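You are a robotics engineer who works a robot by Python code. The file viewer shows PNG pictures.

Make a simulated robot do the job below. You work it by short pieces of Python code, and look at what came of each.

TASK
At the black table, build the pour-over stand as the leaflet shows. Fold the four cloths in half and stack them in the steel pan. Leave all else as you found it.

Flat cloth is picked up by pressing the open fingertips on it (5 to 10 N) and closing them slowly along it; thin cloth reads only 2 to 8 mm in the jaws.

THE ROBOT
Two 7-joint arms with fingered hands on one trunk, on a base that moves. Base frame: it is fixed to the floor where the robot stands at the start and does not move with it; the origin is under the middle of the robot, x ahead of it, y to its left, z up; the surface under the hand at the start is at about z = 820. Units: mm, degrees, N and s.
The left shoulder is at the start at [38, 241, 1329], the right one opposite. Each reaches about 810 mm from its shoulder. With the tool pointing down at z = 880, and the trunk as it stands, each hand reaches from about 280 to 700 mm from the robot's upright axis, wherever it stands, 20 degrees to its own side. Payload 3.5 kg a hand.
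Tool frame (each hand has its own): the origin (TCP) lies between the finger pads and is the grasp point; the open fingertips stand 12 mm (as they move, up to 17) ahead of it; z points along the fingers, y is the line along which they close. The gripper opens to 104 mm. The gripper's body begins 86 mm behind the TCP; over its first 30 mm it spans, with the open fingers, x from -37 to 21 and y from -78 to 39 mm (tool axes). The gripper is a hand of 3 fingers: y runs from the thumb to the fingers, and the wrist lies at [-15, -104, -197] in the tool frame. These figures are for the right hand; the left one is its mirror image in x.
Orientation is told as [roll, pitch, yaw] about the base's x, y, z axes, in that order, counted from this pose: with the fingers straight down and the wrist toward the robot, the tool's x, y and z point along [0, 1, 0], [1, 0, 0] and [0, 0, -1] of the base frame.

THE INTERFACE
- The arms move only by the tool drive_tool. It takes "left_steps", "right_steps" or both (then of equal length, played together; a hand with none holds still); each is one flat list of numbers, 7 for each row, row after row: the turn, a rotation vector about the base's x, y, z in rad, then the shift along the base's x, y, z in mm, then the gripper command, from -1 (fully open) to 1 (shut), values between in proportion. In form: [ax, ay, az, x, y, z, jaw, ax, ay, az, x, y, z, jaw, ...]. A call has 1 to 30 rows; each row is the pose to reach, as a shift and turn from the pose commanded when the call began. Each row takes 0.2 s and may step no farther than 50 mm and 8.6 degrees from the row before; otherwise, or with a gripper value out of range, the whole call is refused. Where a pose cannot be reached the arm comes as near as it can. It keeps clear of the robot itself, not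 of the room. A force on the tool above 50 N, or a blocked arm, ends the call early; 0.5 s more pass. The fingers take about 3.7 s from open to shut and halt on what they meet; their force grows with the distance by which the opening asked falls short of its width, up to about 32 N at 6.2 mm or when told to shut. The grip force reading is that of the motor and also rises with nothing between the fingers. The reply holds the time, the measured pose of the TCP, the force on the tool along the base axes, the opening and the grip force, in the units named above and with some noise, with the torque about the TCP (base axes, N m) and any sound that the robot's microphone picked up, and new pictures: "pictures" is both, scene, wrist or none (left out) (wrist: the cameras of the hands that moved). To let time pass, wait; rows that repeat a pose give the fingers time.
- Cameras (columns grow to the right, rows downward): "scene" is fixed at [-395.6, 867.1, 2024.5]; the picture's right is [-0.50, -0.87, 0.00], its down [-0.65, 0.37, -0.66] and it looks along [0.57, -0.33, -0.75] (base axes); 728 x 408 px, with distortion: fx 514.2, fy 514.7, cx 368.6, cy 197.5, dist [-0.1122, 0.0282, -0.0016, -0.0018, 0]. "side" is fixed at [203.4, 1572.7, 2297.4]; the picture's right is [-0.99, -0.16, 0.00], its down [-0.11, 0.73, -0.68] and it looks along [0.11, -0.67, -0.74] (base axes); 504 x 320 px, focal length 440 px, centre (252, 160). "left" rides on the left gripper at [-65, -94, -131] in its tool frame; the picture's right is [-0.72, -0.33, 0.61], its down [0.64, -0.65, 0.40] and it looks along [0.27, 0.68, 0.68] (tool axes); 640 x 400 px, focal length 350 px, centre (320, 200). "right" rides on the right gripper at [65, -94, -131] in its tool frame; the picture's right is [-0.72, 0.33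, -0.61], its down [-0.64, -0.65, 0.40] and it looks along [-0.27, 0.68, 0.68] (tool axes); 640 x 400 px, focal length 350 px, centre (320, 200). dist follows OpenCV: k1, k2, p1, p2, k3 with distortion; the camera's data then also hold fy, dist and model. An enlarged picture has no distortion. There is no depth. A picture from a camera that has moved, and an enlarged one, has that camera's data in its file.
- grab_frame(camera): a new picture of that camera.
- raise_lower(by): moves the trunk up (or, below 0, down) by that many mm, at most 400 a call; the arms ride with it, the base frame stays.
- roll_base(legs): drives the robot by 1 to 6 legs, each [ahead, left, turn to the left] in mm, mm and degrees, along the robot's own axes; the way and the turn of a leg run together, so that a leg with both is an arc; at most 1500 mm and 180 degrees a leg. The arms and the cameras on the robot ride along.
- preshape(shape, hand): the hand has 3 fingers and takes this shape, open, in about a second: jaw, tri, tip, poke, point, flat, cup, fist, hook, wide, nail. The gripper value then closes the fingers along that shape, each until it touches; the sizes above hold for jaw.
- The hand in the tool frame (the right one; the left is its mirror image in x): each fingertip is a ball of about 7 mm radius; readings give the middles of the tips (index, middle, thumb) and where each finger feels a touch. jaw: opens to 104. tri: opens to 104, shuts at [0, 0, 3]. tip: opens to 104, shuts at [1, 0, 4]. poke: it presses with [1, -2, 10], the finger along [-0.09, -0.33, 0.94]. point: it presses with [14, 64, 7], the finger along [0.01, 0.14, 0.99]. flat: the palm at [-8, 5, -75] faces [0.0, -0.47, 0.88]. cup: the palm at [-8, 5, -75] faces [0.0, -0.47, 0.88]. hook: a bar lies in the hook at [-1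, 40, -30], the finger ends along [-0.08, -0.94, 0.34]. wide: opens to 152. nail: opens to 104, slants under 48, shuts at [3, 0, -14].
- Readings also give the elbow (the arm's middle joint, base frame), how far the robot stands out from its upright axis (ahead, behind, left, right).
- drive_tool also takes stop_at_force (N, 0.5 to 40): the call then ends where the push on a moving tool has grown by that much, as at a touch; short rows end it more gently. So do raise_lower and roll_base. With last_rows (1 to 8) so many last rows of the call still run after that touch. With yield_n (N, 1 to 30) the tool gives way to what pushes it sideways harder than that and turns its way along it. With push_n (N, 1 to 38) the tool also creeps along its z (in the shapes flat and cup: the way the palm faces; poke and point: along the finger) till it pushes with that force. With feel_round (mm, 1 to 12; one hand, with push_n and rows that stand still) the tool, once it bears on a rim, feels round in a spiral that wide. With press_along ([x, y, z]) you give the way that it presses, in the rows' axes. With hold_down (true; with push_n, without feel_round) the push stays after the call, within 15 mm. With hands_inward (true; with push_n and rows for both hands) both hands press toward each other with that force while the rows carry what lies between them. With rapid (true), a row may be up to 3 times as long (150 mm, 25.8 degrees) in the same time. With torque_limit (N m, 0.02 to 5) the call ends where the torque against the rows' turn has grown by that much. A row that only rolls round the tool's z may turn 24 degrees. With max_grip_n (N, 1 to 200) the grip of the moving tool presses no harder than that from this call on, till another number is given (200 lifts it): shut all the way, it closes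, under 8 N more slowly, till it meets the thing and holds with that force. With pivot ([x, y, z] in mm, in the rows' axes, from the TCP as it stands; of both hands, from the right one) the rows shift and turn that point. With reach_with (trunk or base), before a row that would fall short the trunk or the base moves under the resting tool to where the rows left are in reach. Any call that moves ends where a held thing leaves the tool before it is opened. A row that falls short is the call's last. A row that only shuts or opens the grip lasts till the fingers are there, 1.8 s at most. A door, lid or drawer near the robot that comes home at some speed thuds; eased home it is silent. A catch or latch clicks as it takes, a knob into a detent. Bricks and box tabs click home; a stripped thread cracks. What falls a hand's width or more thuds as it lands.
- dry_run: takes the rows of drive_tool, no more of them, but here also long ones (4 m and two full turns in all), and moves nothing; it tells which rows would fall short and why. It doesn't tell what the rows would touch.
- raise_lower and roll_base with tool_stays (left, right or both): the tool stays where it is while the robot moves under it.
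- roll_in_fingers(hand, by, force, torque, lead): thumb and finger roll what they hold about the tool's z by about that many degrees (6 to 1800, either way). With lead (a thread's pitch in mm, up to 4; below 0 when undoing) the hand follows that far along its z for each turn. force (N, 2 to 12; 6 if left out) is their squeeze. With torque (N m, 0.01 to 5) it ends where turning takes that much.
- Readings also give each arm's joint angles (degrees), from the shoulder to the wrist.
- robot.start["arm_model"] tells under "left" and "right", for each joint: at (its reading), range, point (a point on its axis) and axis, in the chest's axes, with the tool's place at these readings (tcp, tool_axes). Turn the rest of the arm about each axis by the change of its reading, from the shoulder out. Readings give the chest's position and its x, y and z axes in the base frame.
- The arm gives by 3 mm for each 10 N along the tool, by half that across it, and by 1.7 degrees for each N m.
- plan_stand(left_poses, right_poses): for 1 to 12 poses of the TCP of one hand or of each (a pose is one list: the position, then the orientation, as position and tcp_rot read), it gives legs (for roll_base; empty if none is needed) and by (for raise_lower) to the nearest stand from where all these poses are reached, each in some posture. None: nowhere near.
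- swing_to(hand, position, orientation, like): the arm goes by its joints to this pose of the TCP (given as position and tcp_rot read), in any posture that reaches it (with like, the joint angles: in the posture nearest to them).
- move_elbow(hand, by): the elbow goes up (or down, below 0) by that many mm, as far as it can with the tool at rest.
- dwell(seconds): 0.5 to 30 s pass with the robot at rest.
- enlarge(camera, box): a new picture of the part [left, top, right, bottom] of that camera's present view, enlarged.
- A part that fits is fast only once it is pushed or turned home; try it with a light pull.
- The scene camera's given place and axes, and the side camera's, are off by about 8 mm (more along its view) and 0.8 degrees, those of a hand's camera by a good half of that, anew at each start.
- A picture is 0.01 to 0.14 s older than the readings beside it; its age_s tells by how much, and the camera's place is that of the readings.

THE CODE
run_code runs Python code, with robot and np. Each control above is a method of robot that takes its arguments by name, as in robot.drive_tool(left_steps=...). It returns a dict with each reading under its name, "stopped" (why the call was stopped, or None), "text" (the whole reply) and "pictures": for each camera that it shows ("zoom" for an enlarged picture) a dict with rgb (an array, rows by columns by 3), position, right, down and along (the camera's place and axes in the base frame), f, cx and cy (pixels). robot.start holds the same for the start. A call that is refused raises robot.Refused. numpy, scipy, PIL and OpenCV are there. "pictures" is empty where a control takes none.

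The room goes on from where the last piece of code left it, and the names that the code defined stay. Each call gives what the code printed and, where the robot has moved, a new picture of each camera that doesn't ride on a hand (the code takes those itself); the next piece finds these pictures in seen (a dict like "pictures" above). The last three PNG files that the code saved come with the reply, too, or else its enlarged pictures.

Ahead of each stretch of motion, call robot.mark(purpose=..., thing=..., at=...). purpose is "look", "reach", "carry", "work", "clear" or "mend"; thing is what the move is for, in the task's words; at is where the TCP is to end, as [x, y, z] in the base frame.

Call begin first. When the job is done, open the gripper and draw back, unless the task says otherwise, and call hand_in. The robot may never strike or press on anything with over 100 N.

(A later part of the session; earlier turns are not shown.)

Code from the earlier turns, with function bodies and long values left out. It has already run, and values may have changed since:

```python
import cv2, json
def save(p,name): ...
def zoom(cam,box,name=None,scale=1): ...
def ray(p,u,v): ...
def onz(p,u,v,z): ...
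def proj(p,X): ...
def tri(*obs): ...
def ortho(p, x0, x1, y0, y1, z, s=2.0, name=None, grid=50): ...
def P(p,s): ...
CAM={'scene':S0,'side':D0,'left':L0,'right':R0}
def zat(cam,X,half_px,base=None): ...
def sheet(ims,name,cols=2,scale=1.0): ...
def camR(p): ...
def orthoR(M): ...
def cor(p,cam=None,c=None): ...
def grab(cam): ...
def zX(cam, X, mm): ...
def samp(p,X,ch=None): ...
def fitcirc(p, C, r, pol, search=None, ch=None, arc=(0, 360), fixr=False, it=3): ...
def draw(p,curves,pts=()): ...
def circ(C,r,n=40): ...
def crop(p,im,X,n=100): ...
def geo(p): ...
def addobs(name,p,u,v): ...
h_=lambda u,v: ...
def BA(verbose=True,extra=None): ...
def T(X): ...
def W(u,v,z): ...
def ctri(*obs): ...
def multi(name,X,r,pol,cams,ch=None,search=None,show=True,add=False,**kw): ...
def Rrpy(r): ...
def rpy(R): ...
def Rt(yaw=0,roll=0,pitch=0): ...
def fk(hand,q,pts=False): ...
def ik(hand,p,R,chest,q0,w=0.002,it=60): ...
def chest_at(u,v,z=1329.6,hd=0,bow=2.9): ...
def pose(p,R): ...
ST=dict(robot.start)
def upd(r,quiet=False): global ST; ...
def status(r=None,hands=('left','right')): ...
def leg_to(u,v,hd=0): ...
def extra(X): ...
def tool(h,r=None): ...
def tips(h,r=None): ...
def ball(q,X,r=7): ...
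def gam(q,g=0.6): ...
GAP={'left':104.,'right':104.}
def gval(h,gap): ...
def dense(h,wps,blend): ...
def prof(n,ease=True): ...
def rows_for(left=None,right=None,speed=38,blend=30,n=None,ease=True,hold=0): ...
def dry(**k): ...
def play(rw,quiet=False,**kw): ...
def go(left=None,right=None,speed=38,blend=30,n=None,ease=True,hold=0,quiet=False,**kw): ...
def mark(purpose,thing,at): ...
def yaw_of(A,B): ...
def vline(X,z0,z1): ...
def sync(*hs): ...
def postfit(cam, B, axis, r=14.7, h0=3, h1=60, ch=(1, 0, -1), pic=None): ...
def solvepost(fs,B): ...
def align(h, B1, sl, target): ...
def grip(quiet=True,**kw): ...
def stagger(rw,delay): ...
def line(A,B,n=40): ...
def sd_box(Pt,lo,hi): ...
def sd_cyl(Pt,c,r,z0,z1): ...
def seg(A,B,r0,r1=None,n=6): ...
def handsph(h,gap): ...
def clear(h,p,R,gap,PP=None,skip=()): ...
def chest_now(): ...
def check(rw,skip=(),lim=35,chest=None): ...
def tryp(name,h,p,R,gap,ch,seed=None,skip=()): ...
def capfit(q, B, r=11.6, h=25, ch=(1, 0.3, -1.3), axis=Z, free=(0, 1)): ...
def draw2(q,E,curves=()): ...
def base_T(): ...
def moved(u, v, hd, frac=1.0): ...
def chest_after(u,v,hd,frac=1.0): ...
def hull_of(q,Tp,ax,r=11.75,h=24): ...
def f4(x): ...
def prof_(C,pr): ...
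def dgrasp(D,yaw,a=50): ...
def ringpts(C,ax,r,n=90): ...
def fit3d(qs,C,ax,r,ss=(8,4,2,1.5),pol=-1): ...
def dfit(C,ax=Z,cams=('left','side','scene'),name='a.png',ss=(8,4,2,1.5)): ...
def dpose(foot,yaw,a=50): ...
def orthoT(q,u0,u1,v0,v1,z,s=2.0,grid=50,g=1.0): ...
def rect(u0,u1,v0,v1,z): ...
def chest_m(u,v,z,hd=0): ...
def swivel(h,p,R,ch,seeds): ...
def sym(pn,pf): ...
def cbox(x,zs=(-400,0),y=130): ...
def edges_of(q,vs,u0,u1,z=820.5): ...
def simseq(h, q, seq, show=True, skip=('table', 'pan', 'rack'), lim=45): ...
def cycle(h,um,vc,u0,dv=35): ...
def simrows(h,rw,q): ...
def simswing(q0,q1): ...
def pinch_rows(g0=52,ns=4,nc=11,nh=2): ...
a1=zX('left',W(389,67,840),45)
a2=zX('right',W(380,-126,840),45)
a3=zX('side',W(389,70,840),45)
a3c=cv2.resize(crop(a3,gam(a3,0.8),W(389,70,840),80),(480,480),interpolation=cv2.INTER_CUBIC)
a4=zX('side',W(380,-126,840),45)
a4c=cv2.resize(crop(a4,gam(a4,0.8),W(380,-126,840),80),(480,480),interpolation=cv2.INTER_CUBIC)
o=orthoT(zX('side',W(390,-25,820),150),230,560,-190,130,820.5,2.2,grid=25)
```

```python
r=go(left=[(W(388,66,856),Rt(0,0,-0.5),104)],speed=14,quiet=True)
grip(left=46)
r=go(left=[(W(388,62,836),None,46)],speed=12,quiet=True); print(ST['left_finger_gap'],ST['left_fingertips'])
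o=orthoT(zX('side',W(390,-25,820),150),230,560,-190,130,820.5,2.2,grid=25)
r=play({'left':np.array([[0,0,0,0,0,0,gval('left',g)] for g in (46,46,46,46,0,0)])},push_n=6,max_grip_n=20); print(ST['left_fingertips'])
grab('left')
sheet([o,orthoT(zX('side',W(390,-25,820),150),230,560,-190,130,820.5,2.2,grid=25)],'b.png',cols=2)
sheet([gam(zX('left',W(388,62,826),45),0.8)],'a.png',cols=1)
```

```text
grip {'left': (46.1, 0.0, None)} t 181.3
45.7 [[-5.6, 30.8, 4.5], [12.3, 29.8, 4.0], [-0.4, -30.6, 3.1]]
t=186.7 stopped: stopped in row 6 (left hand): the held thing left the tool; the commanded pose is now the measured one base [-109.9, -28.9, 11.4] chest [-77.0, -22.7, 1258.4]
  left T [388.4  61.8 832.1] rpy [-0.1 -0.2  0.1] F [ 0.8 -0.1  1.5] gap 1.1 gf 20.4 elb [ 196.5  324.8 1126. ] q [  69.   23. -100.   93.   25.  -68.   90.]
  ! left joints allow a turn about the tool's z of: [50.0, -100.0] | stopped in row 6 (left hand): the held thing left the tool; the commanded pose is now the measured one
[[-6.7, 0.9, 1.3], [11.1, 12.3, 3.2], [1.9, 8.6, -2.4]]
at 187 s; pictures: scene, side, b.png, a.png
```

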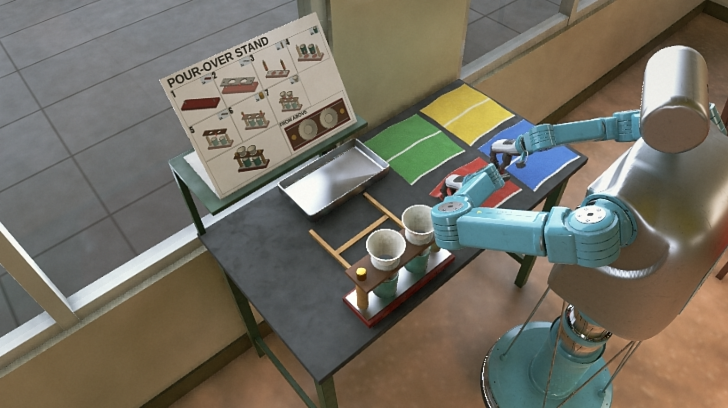

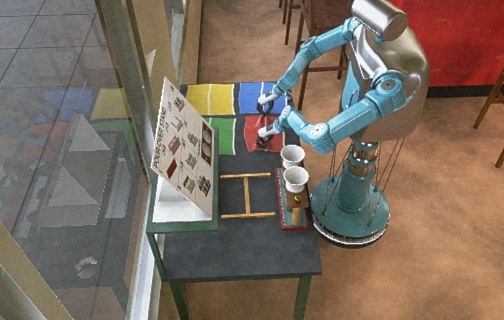

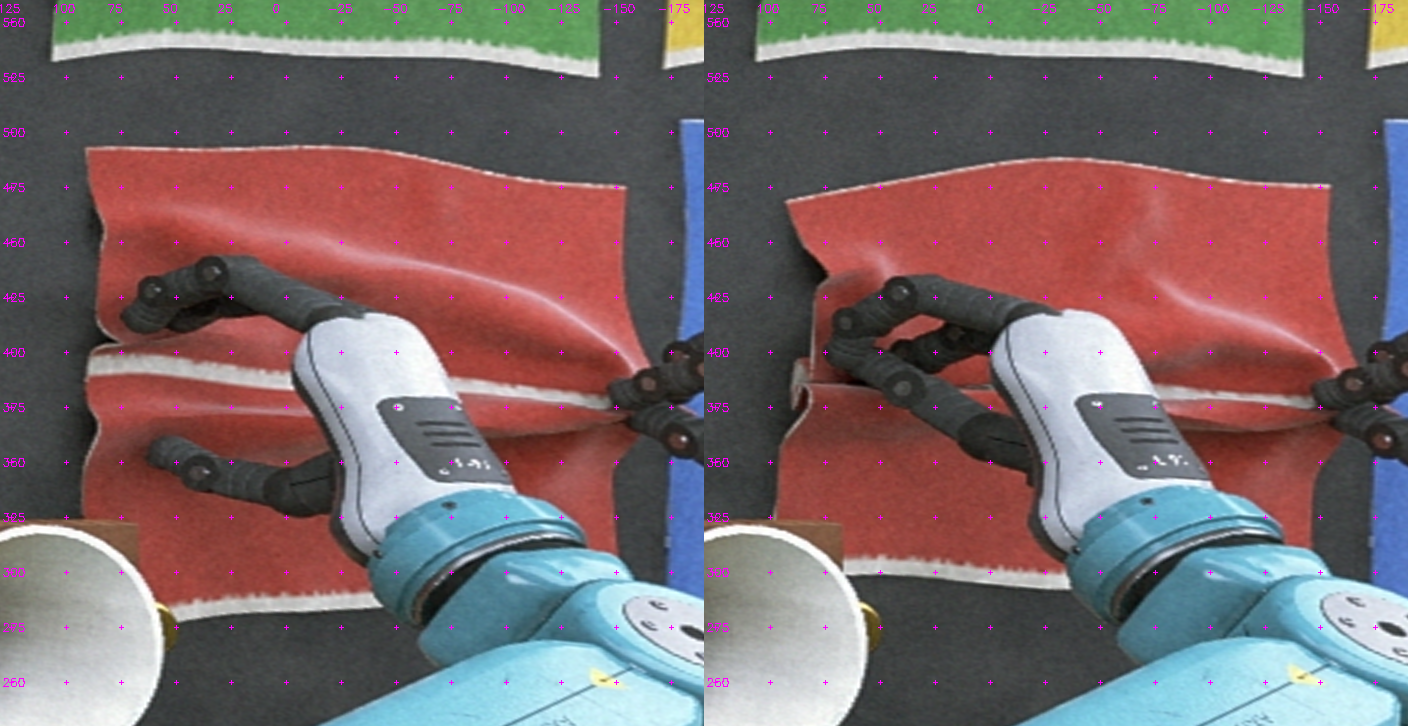

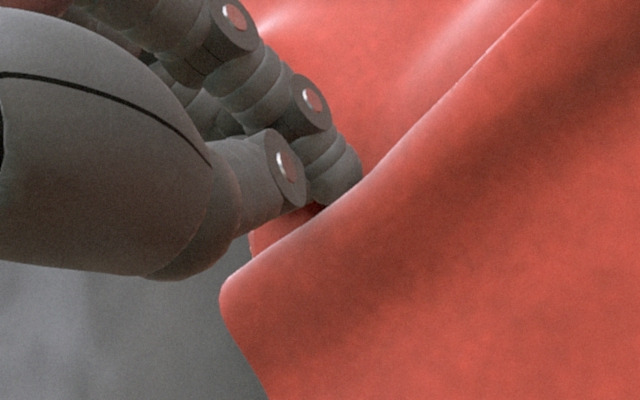

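```python
GAP['left']=0
r=go(left=[(W(388,62,856),Rt(0,0,-0.5),0)],speed=12); print(ST['left_fingertips'])
grab('left')
a3=zX('side',W(389,70,840),45); a3c=cv2.resize(crop(a3,gam(a3,0.8),W(389,70,840),80),(480,480),interpolation=cv2.INTER_CUBIC)
sheet([gam(zX('left',W(388,62,836),55),0.8),a3c],'a.png')
sheet([orthoT(zX('side',W(390,-25,820),150),230,560,-190,130,820.5,2.2,grid=25)],'b.png',cols=1)
```

```text
t=187.5 stopped: None base [-109.8, -28.9, 11.4] chest [-76.8, -22.6, 1258.4]
  left T [388.4  62.4 856.3] rpy [-0.1 -0.2  0.1] F [ 0.5 -0.1 -0.4] gap 1.1 gf 2.9 elb [ 198.8  331.5 1136. ] q [ 71.  24. -99.  96.  27. -70.  89.]
  ! left joints allow a turn about the tool's z of: [50.0, -110.0]
[[-6.3, 1.9, 2.1], [11.1, 12.3, 3.2], [3.0, 7.4, -1.8]]
at 188 s; pictures: scene, side, a.png, b.png
```

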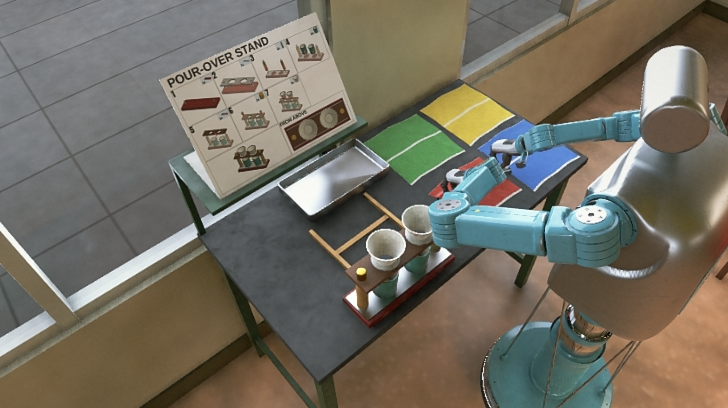

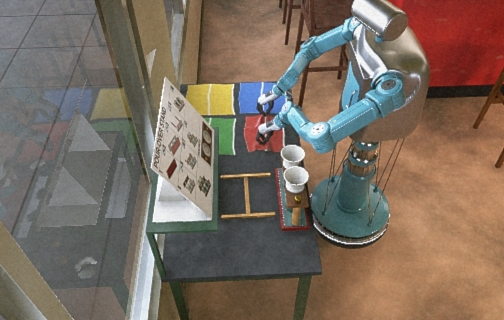

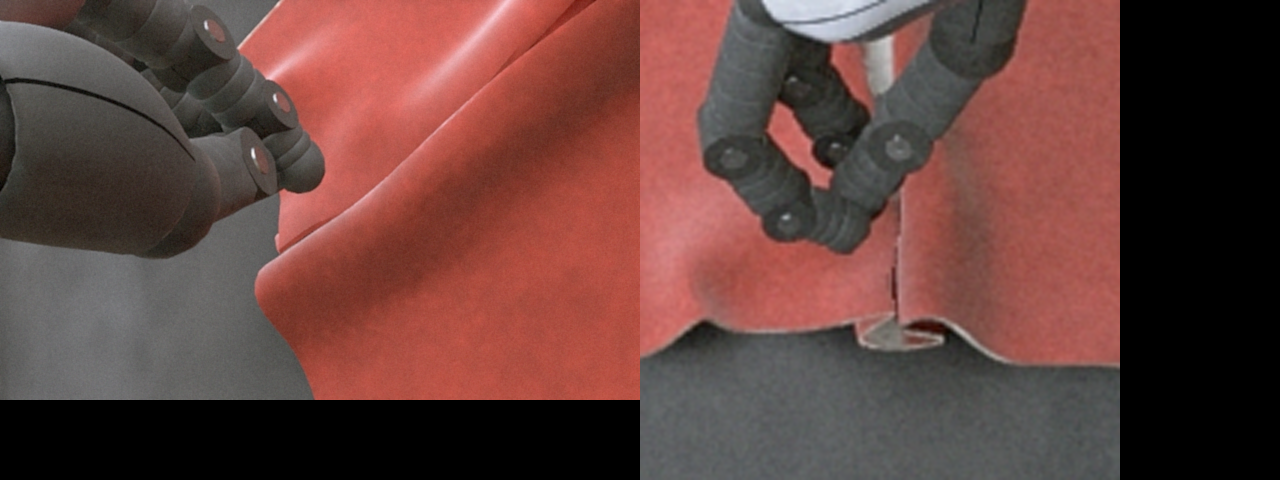

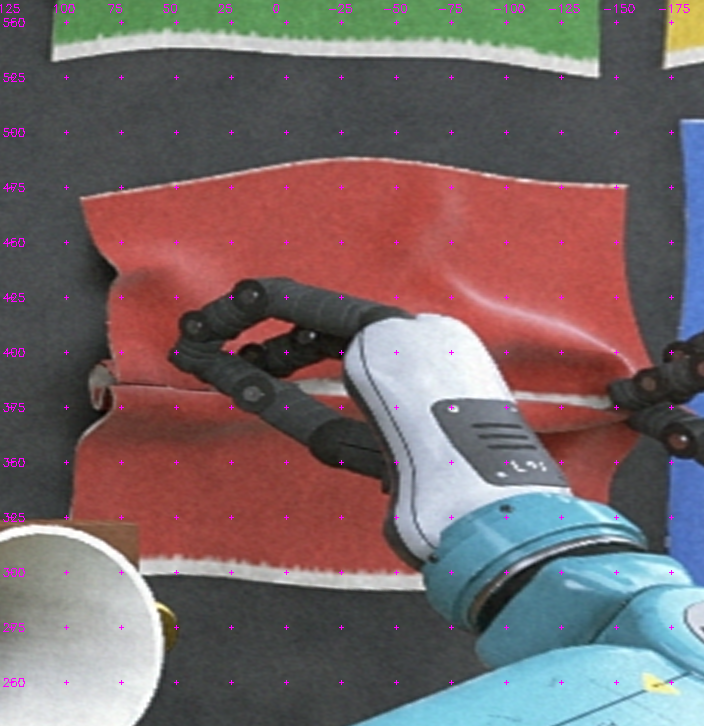

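```python
mark('mend','red cloth',W(385,62,832))
grip(left=32)
r=go(left=[(W(384,60,839),Rt(0,0,0),32)],speed=12,quiet=True); print(ST['left_finger_gap'],ST['left_fingertips'])
r=play({'left':np.array([[0,0,0,0,0,0,gval('left',g)] for g in (32,32,32,32,104,104)])},push_n=6); print(ST['left_fingertips'])
a3=zX('side',W(389,70,840),45); a3c=cv2.resize(crop(a3,gam(a3,0.8),W(389,70,830),130),(700,700),interpolation=cv2.INTER_CUBIC)
sheet([orthoT(zX('side',W(390,-25,820),150),230,560,-190,130,820.5,2.2,grid=25),a3c],'b.png',cols=2)
```

```text
grip {'left': (30.2, 0.1, None)} t 188.9
30.6 [[-6.9, 22.5, 5.2], [11.7, 22.9, 3.7], [-0.4, -24.0, 2.8]]
  cmd offset left [-1.9  0.1 -4.1]
t=192.8 stopped: None base [-109.8, -28.9, 11.4] chest [-77.1, -22.7, 1258.4]
  left T [386.1  60.3 830.7] rpy [-0.1 -0.9  0.1] F [2.8 0.5 7.3] gap 96.8 gf 0.1 elb [ 193.3  324.4 1120. ] q [ 68.  23. -99.  93.  23. -68.  90.]
  ! left joints allow a turn about the tool's z of: [50.0, -100.0]
[[-6.8, 58.8, 3.5], [11.5, 61.5, 2.3], [-0.2, -60.0, 0.8]]
at 193 s; pictures: scene, side, b.png
```

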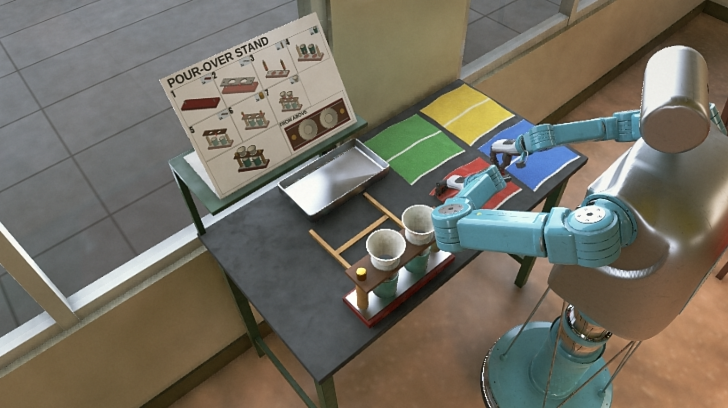

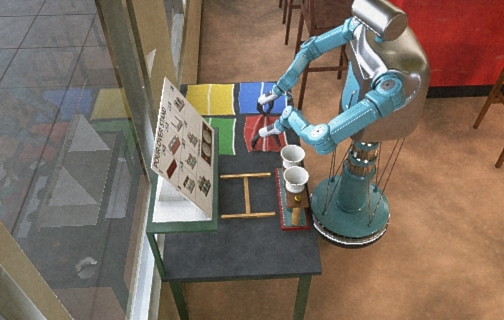

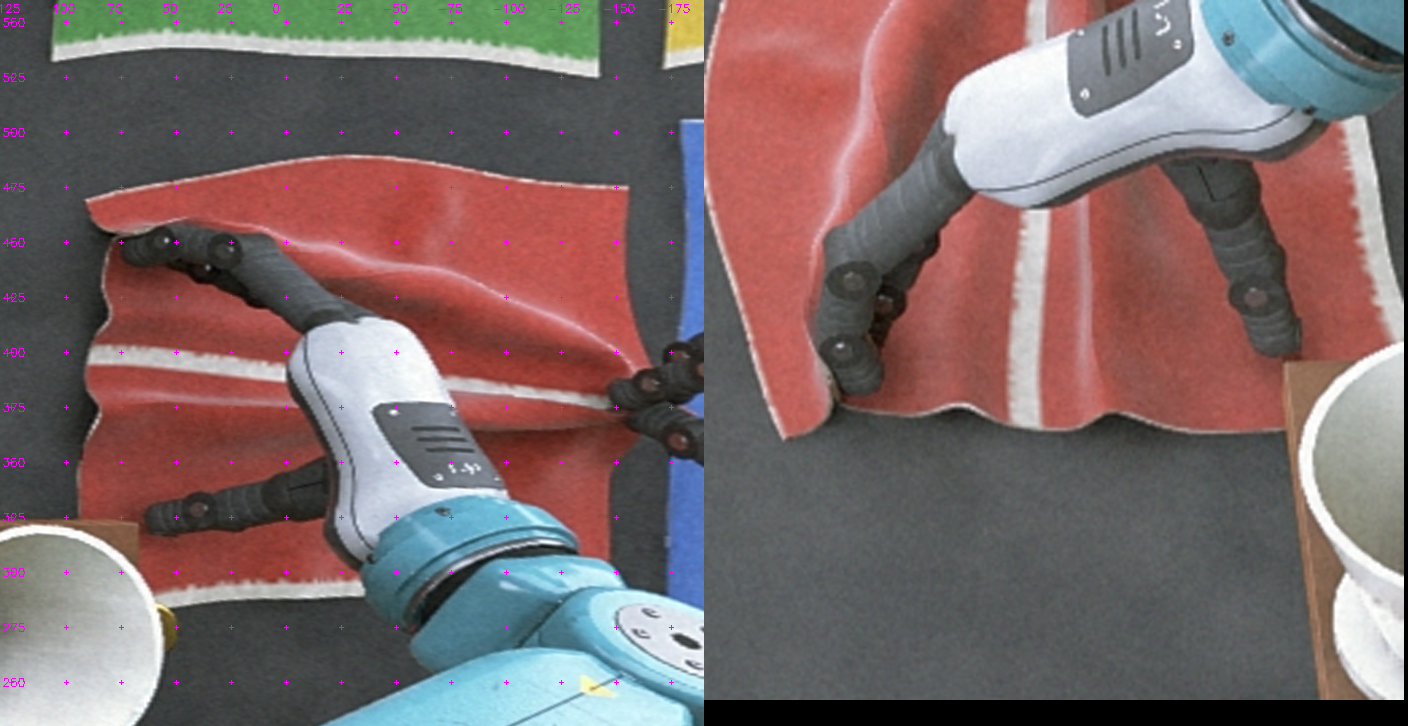

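```python
r=go(left=[(W(388,62,858),Rt(0,0,1.0),104)],speed=14,quiet=True)
grip(left=26); 
if ST['left_finger_gap']>30: grip(left=26)
print(ST['left_fingertips'])
grab('left')
a3=zX('side',W(389,70,840),45); a3c=cv2.resize(crop(a3,gam(a3,0.8),W(389,70,830),130),(700,700),interpolation=cv2.INTER_CUBIC)
sheet([orthoT(zX('side',W(390,-25,820),150),230,560,-190,130,820.5,2.2,grid=25),a3c],'b.png',cols=2)
```

```text
grip {'left': (24.1, 0.1, None)} t 196.4
[[-5.7, 20.2, 4.3], [10.3, 21.5, 3.7], [-0.1, -21.1, 3.6]]
at 196 s; pictures: scene, side, b.png
```

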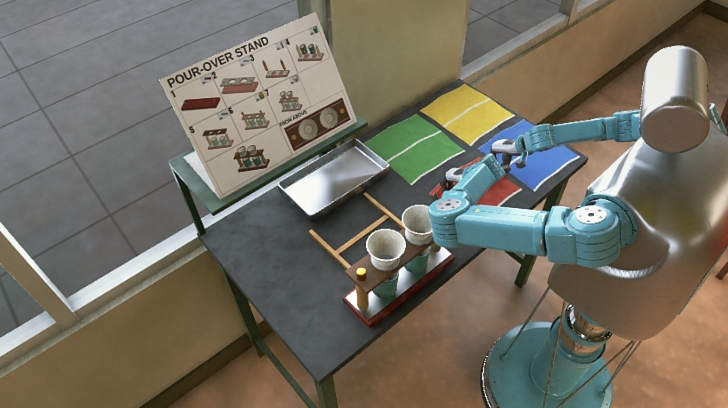

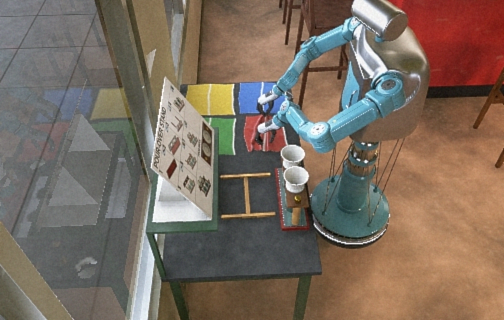

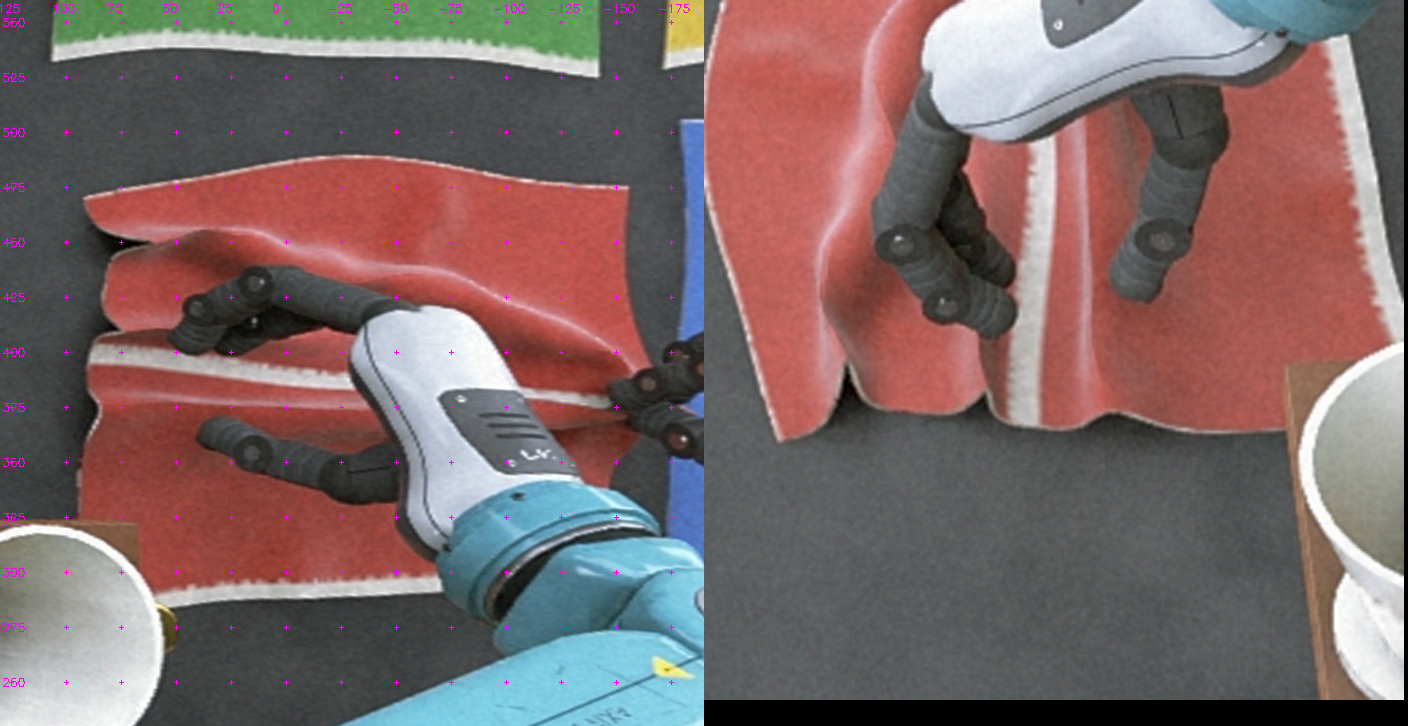

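```python
r=go(left=[(W(392,62,836),None,26)],speed=10,quiet=True); print(ST['left_finger_gap'],ST['left_fingertips'])
def sidecrop(X,n=110,size=600):
    a3=zX('side',X,45); return cv2.resize(crop(a3,gam(a3,0.8),X,n),(size,size),interpolation=cv2.INTER_CUBIC)
o1=sidecrop(W(389,70,830))
r=play({'left':np.array([[0,0,0,0,0,0,gval('left',g)] for g in (26,26,26,26,0,0)])},push_n=6,max_grip_n=5); print(ST['left_fingertips'])
grab('left')
sheet([o1,sidecrop(W(389,70,830)),gam(zX('left',W(392,62,826),45),0.8)],'a.png')
```

```text
24.5 [[-5.7, 20.2, 4.3], [10.3, 21.5, 3.7], [-0.1, -21.1, 3.6]]
  cmd offset left [-1.2  1.1 -3.1]
t=200.2 stopped: None base [-109.9, -28.9, 11.4] chest [-76.9, -22.8, 1258.4]
  left T [392.9  61.5 833.1] rpy [ 0.1  1.7 -0.1] F [ 2.1 -0.3  4.3] gap 0.0 gf 5.6 elb [ 195.1  323.  1123. ] q [ 68.  22. -97.  91.  27. -68.  86.]
  ! left joints allow a turn about the tool's z of: [50.0, -90.0]
[[-6.0, 9.8, 3.9], [11.9, 2.2, 3.7], [-0.5, 0.1, 3.0]]
at 200 s; pictures: scene, side, a.png
```

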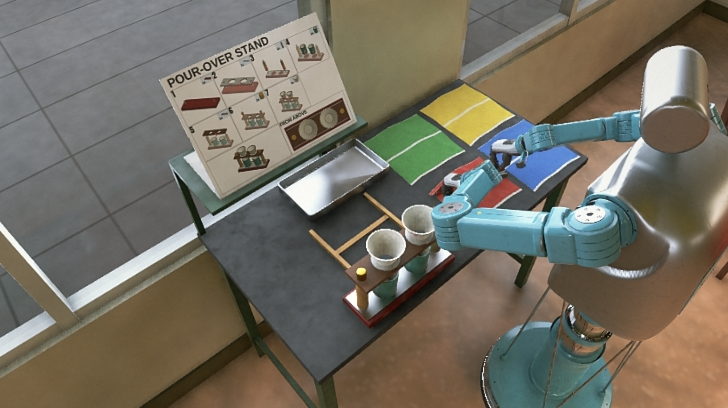

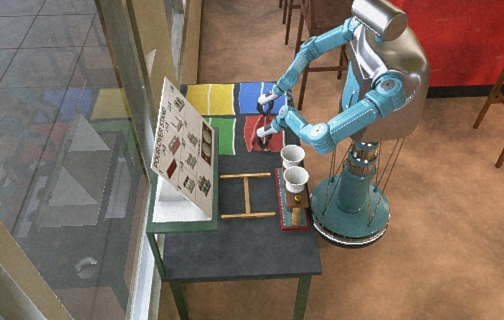

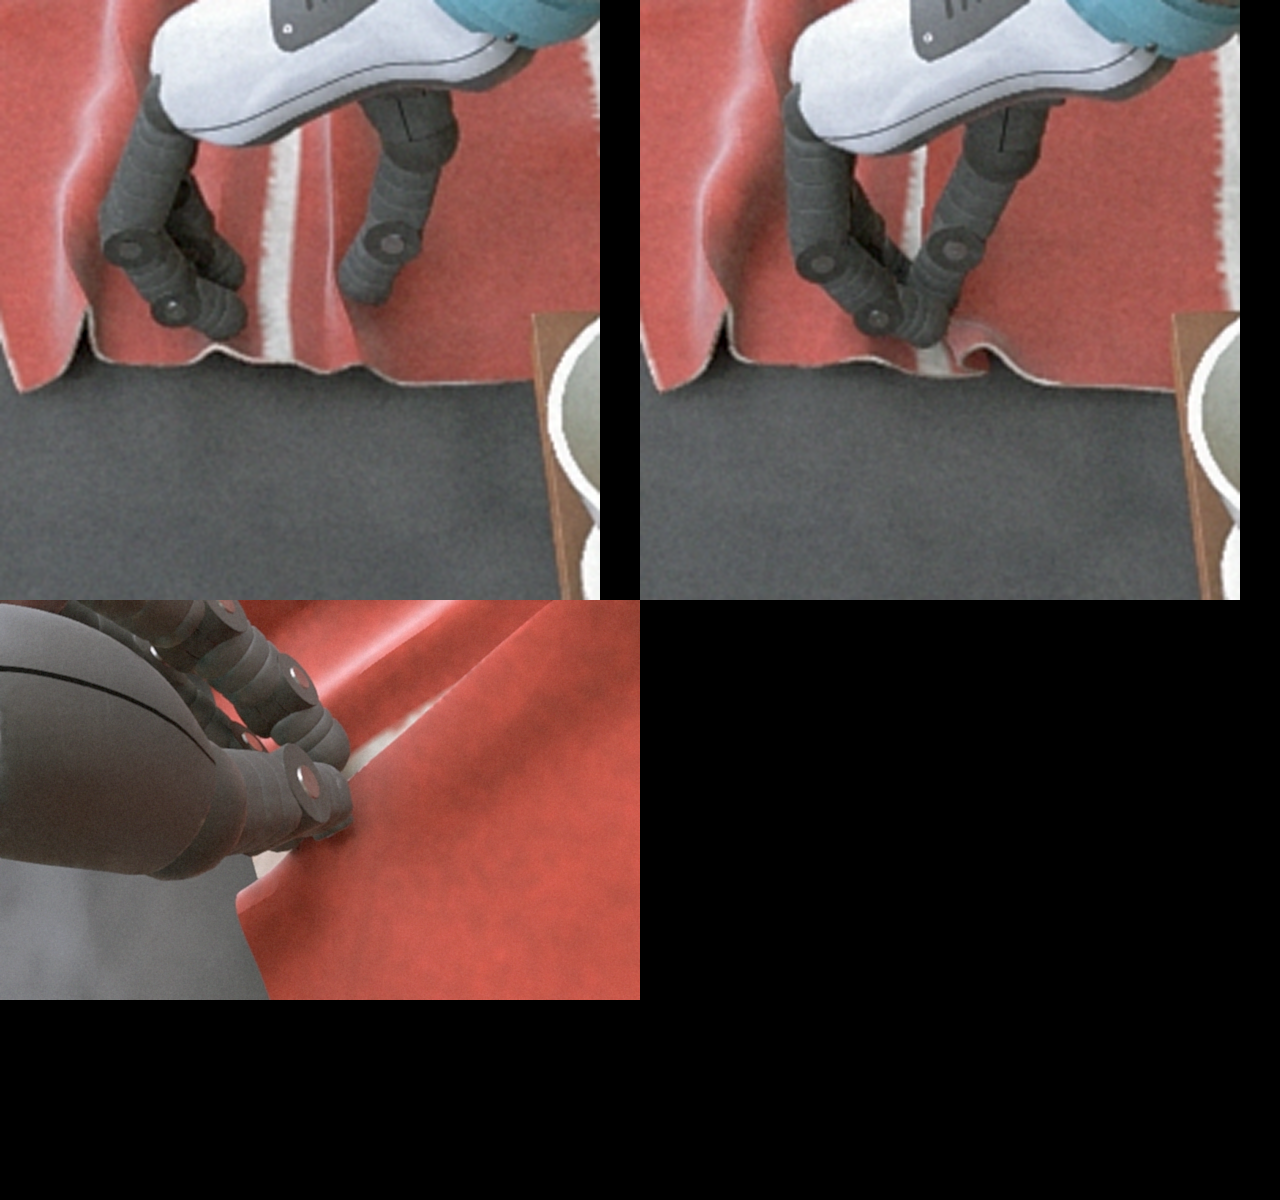

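```python
GAP['left']=0
r=go(left=[(W(395,62,854),Rt(0,0,0.5),0)],speed=12); print(ST['left_fingertips'])
grab('left')
sheet([sidecrop(W(389,70,830)),gam(zX('left',W(392,62,836),55),0.8)],'a.png')
sheet([orthoT(zX('side',W(390,-25,820),150),230,560,-190,130,820.5,2.2,grid=25)],'b.png',cols=1)
```

```text
t=201.5 stopped: None base [-109.8, -28.9, 11.4] chest [-76.9, -22.6, 1258.4]
  left T [394.6  61.7 854.4] rpy [ 0.1  1.  -0.1] F [ 0.2 -0.2  0. ] gap 0.0 gf 2.9 elb [ 198.   327.5 1131. ] q [ 70.  23. -96.  94.  28. -70.  86.]
  ! left joints allow a turn about the tool's z of: [50.0, -100.0]
[[-6.0, 9.8, 3.9], [11.4, 2.1, 3.4], [-1.2, -0.4, 2.1]]
at 202 s; pictures: scene, side, a.png, b.png
```

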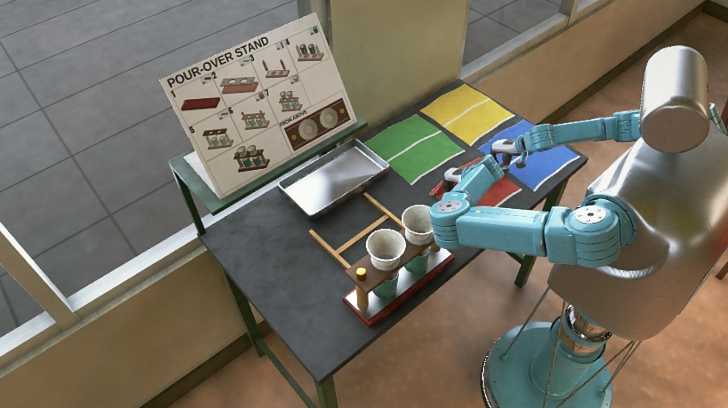

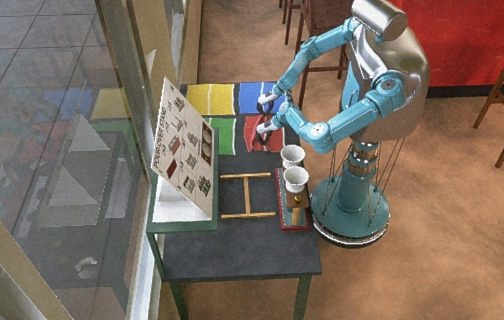

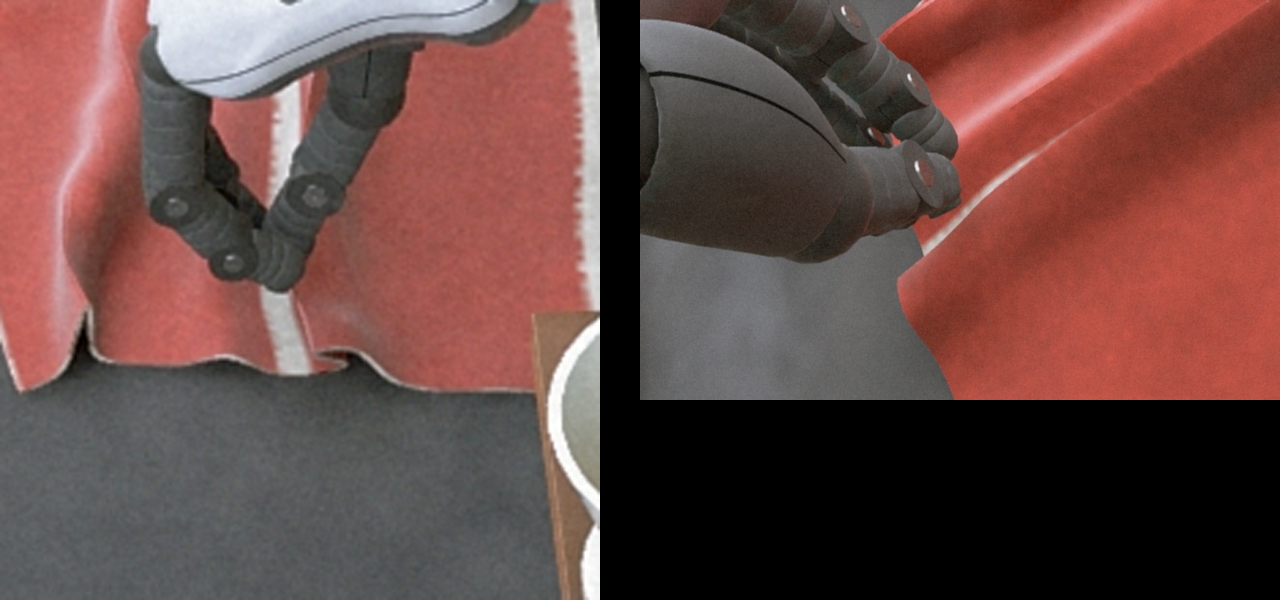

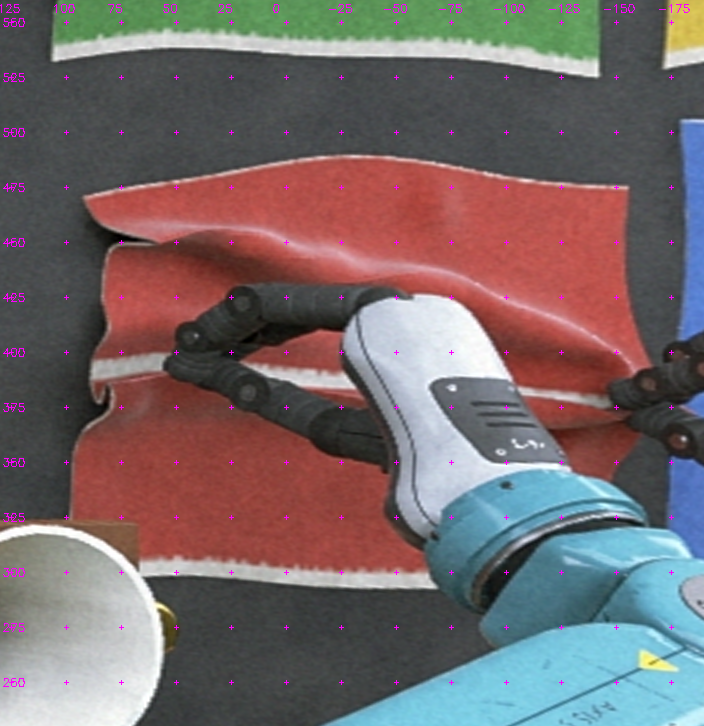

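```python
status()
import inspect
for c in ('scene','side','left','right'):
    grab(c)
from PIL import Image
Image.fromarray(CAM['left']['rgb']).resize((1280,800),Image.LANCZOS).save('l.png')
Image.fromarray(CAM['right']['rgb']).resize((1280,800),Image.LANCZOS).save('r.png')
Image.fromarray(CAM['scene']['rgb']).resize((1456,816),Image.LANCZOS).save('s.png')
```

```text
t=201.5 stopped: None base [-109.8, -28.9, 11.4] chest [-76.9, -22.6, 1258.4]
  left T [394.6  61.7 854.4] rpy [ 0.1  1.  -0.1] F [ 0.2 -0.2  0. ] gap 0.0 gf 2.9 elb [ 198.   327.5 1131. ] q [ 70.  23. -96.  94.  28. -70.  86.]
  right T [ 379.6 -126.4  857.4] rpy [-0.2 -0.5  0.2] F [-0.6 -0.7  0.4] gap 0.0 gf 24.8 elb [ 128.9 -380.6 1060. ] q [ 46.  31. -68. 104.  15. -76.  67.]
  ! left joints allow a turn about the tool's z of: [50.0, -100.0]
at 202 s; pictures: l.png, r.png, s.png
```

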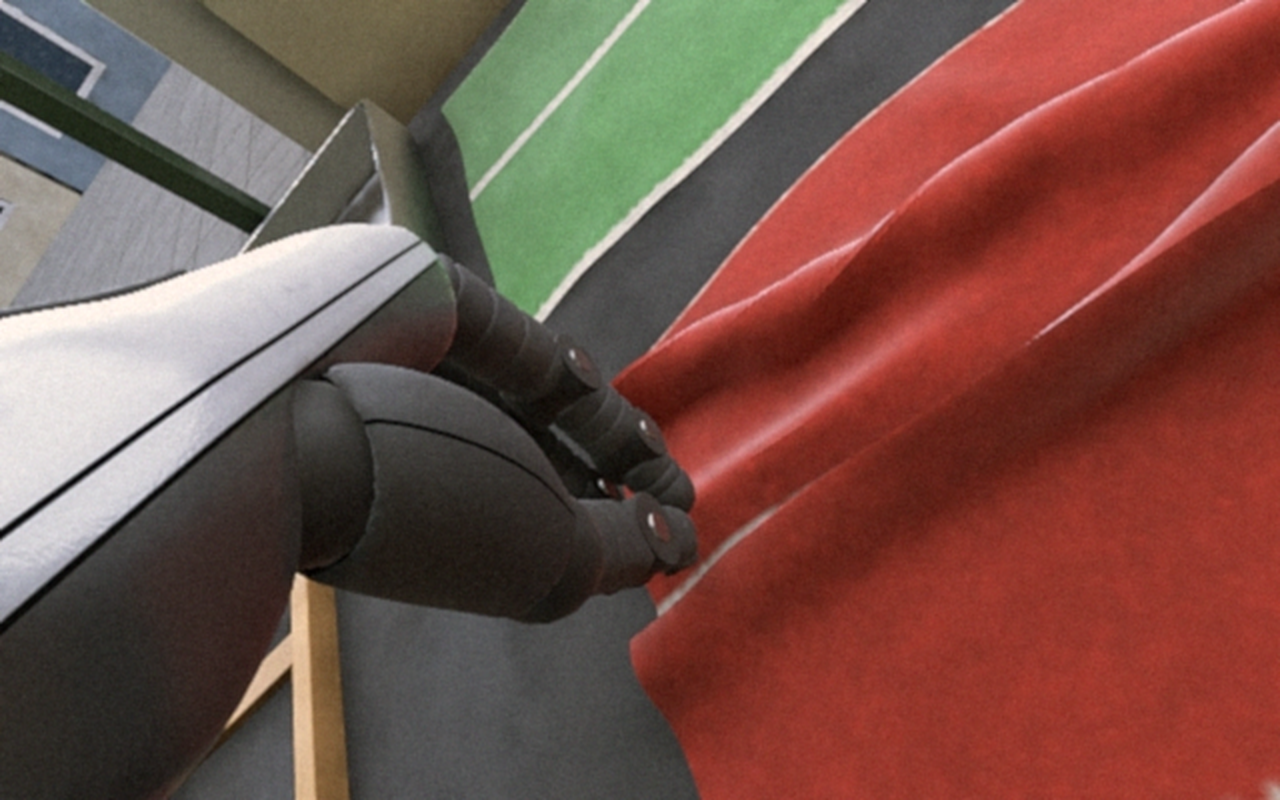

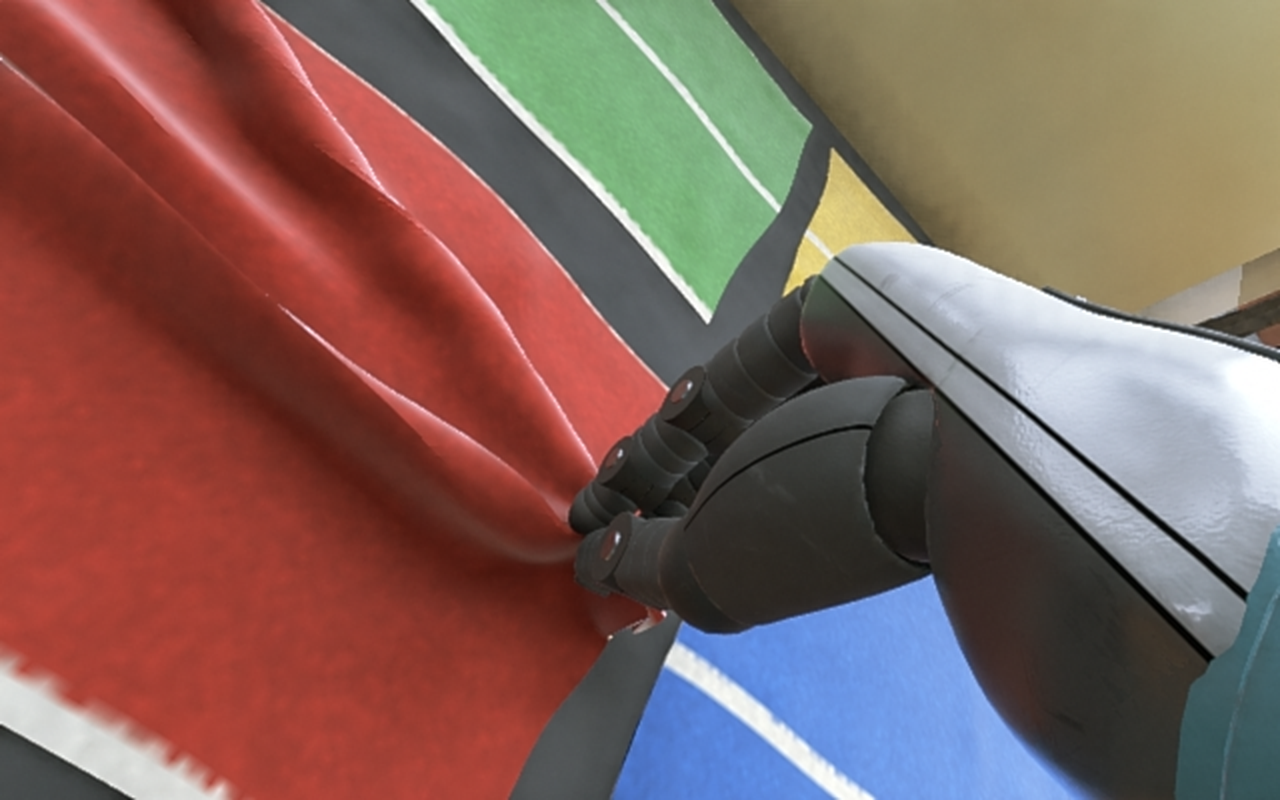

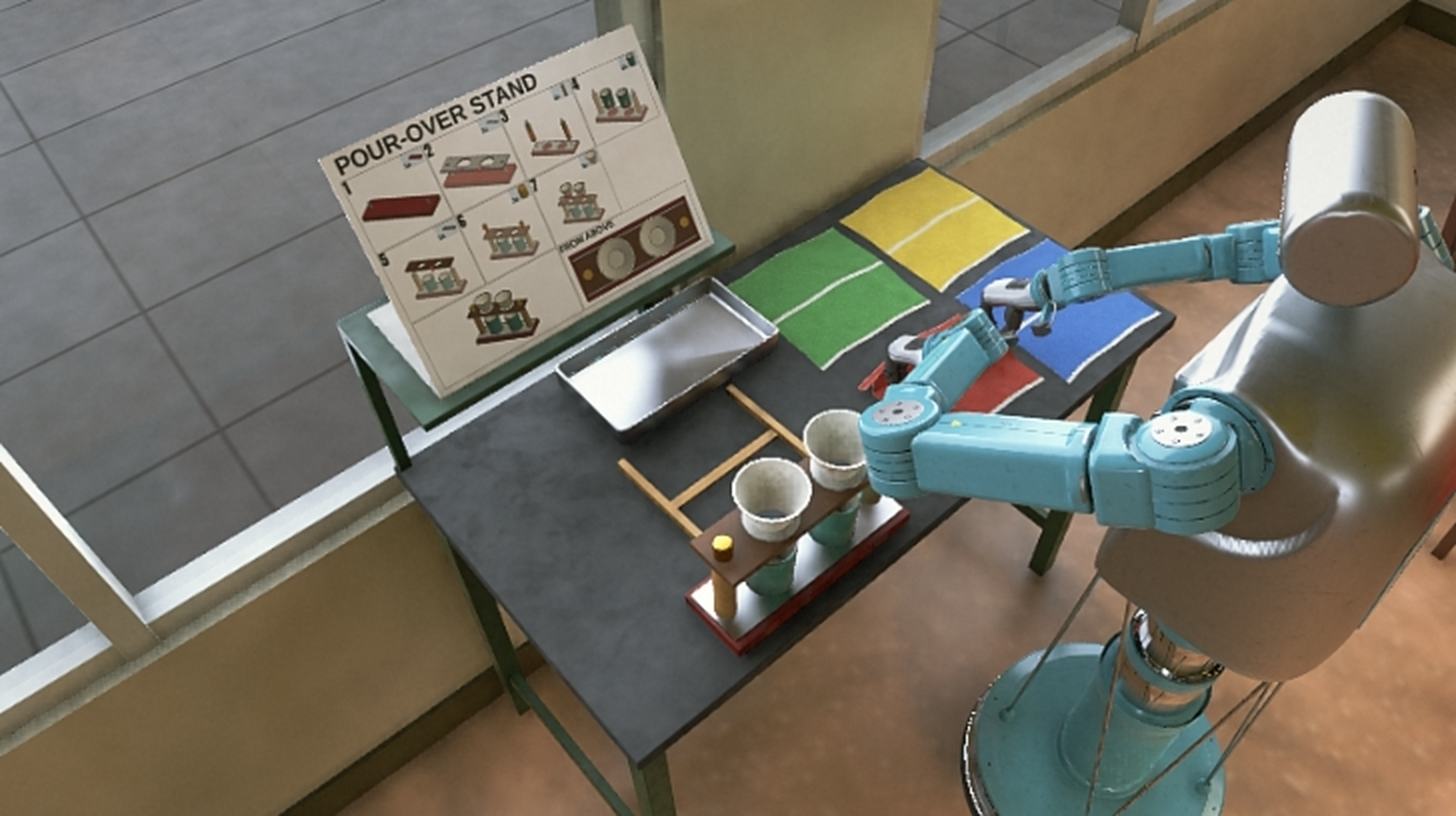

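```python
mark('mend','red cloth',W(391,60,833))
grip(left=54)
go(left=[(W(391,60,836),Rt(0,0,1),54)],quiet=True)
status()
grab('left'); a=zX('left',W(391,60,825),60)
rows=np.array([[0,0,0,0,0,0,gval('left',g)] for g in (54,54,54,54,0,0)])
r=play({'left':rows},push_n=8,max_grip_n=7)
print(r['text'][:1500])
grab('left'); b=zX('left',W(391,60,825),60)
grab('right'); c=zX('right',W(391,60,830),50)
grab('side'); d=zX('side',W(391,60,830),60)
sheet([a,b,c,d],'a.png',2)
```

```text
grip {'left': (52.6, 0.0, None)} t 202.7
t=203.3 stopped: None base [-109.8, -28.9, 11.4] chest [-76.8, -22.6, 1258.4]
  left T [391.2  59.3 836.7] rpy [ 0.1  1.  -0.1] F [0.2 0.1 0.3] gap 52.6 gf 0.1 elb [ 194.1  323.2 1121. ] q [ 68.  22. -97.  92.  26. -69.  86.]
  right T [ 379.7 -126.4  857.3] rpy [-0.2 -0.5  0.2] F [-0.9 -0.5  0.3] gap 0.0 gf 24.8 elb [ 128.9 -380.6 1060. ] q [ 46.  31. -68. 104.  15. -76.  67.]
  ! left joints allow a turn about the tool's z of: [50.0, -100.0]
  cmd offset left [-2.8  1.1 -4.5]
t=209.1 stopped: None base [-109.8, -28.9, 11.4] chest [-77.1, -22.7, 1258.4]
  left T [393.9  59.  832.6] rpy [-0.1  0.6 -0.1] F [3.4 0.1 6.1] gap 18.7 gf 7.3 elb [ 192.7  321.5 1118. ] q [ 67.  22. -96.  91.  25. -68.  86.]
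  ! left joints allow a turn about the tool's z of: [50.0, -90.0]
clock: 209.1
left_position: [374.7, 135.0, 832.6]
left_tcp_rot: [-0.1, 0.6, 11.2]
left_contact_force: [3.3, 0.8, 6.1]
left_mean force: [1.87, 0.54, 7.13]
left_ft_torque: [-0.05, -0.18, -0.02]
left_finger_gap: 18.7
left_finger_force: 7.3
left_shape: jaw
left_fingertips: [[-6.4, 27.7, 4.2], [10.7, 24.7, 2.6], [-0.7, 3.2, -0.1]]
left_joint angles: [67.2, 22.0, -96.4, 90.8, 25.1, -67.9, 86.3]
left_elbow: [126.0, 353.0, 1118.0]
right_position: [396.9, -49.6, 857.5]
right_tcp_rot: [-0.2, -0.5, 11.5]
right_contact_force: [-0.9, -0.5, 0.3]
right_mean force: [-0.74, -0.68, 0.36]
right_ft_torque: [0.07, -0.1, 0.03]
right_finger_gap: 0.0
right_finger_force: 25.1
right_shape: jaw
right_fingertips: [[5.8, 4.1, 3.2], [-10.8, 5.7, 3.1], [-2.4, -4.9, 3.3]]
right_joint angles: [46.3, 31.4, -67.6, 103.9, 15.3, -76.4, 66.6]
right_elbow: [201.0, -348.0, 1060.0]
left joints allow a turn about the tool's z of: [50.0, -90.0]
trunk travel left (down, up): [-352.0, 402.0]
robot x, y, heading: [-109.8, -28.9, 11.4]
stands out: [570.0, 240.0, 390.0, 440.0]
chest position: [-77.1, -22.7, 1258.4]
chest axes: [[0.9755, 0.201, -0.089], [-0.2018, 0.9794, 0.0001], [0.0872, 0.0179, 0.996]]
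at 209 s; pictures: scene, side, a.png
```

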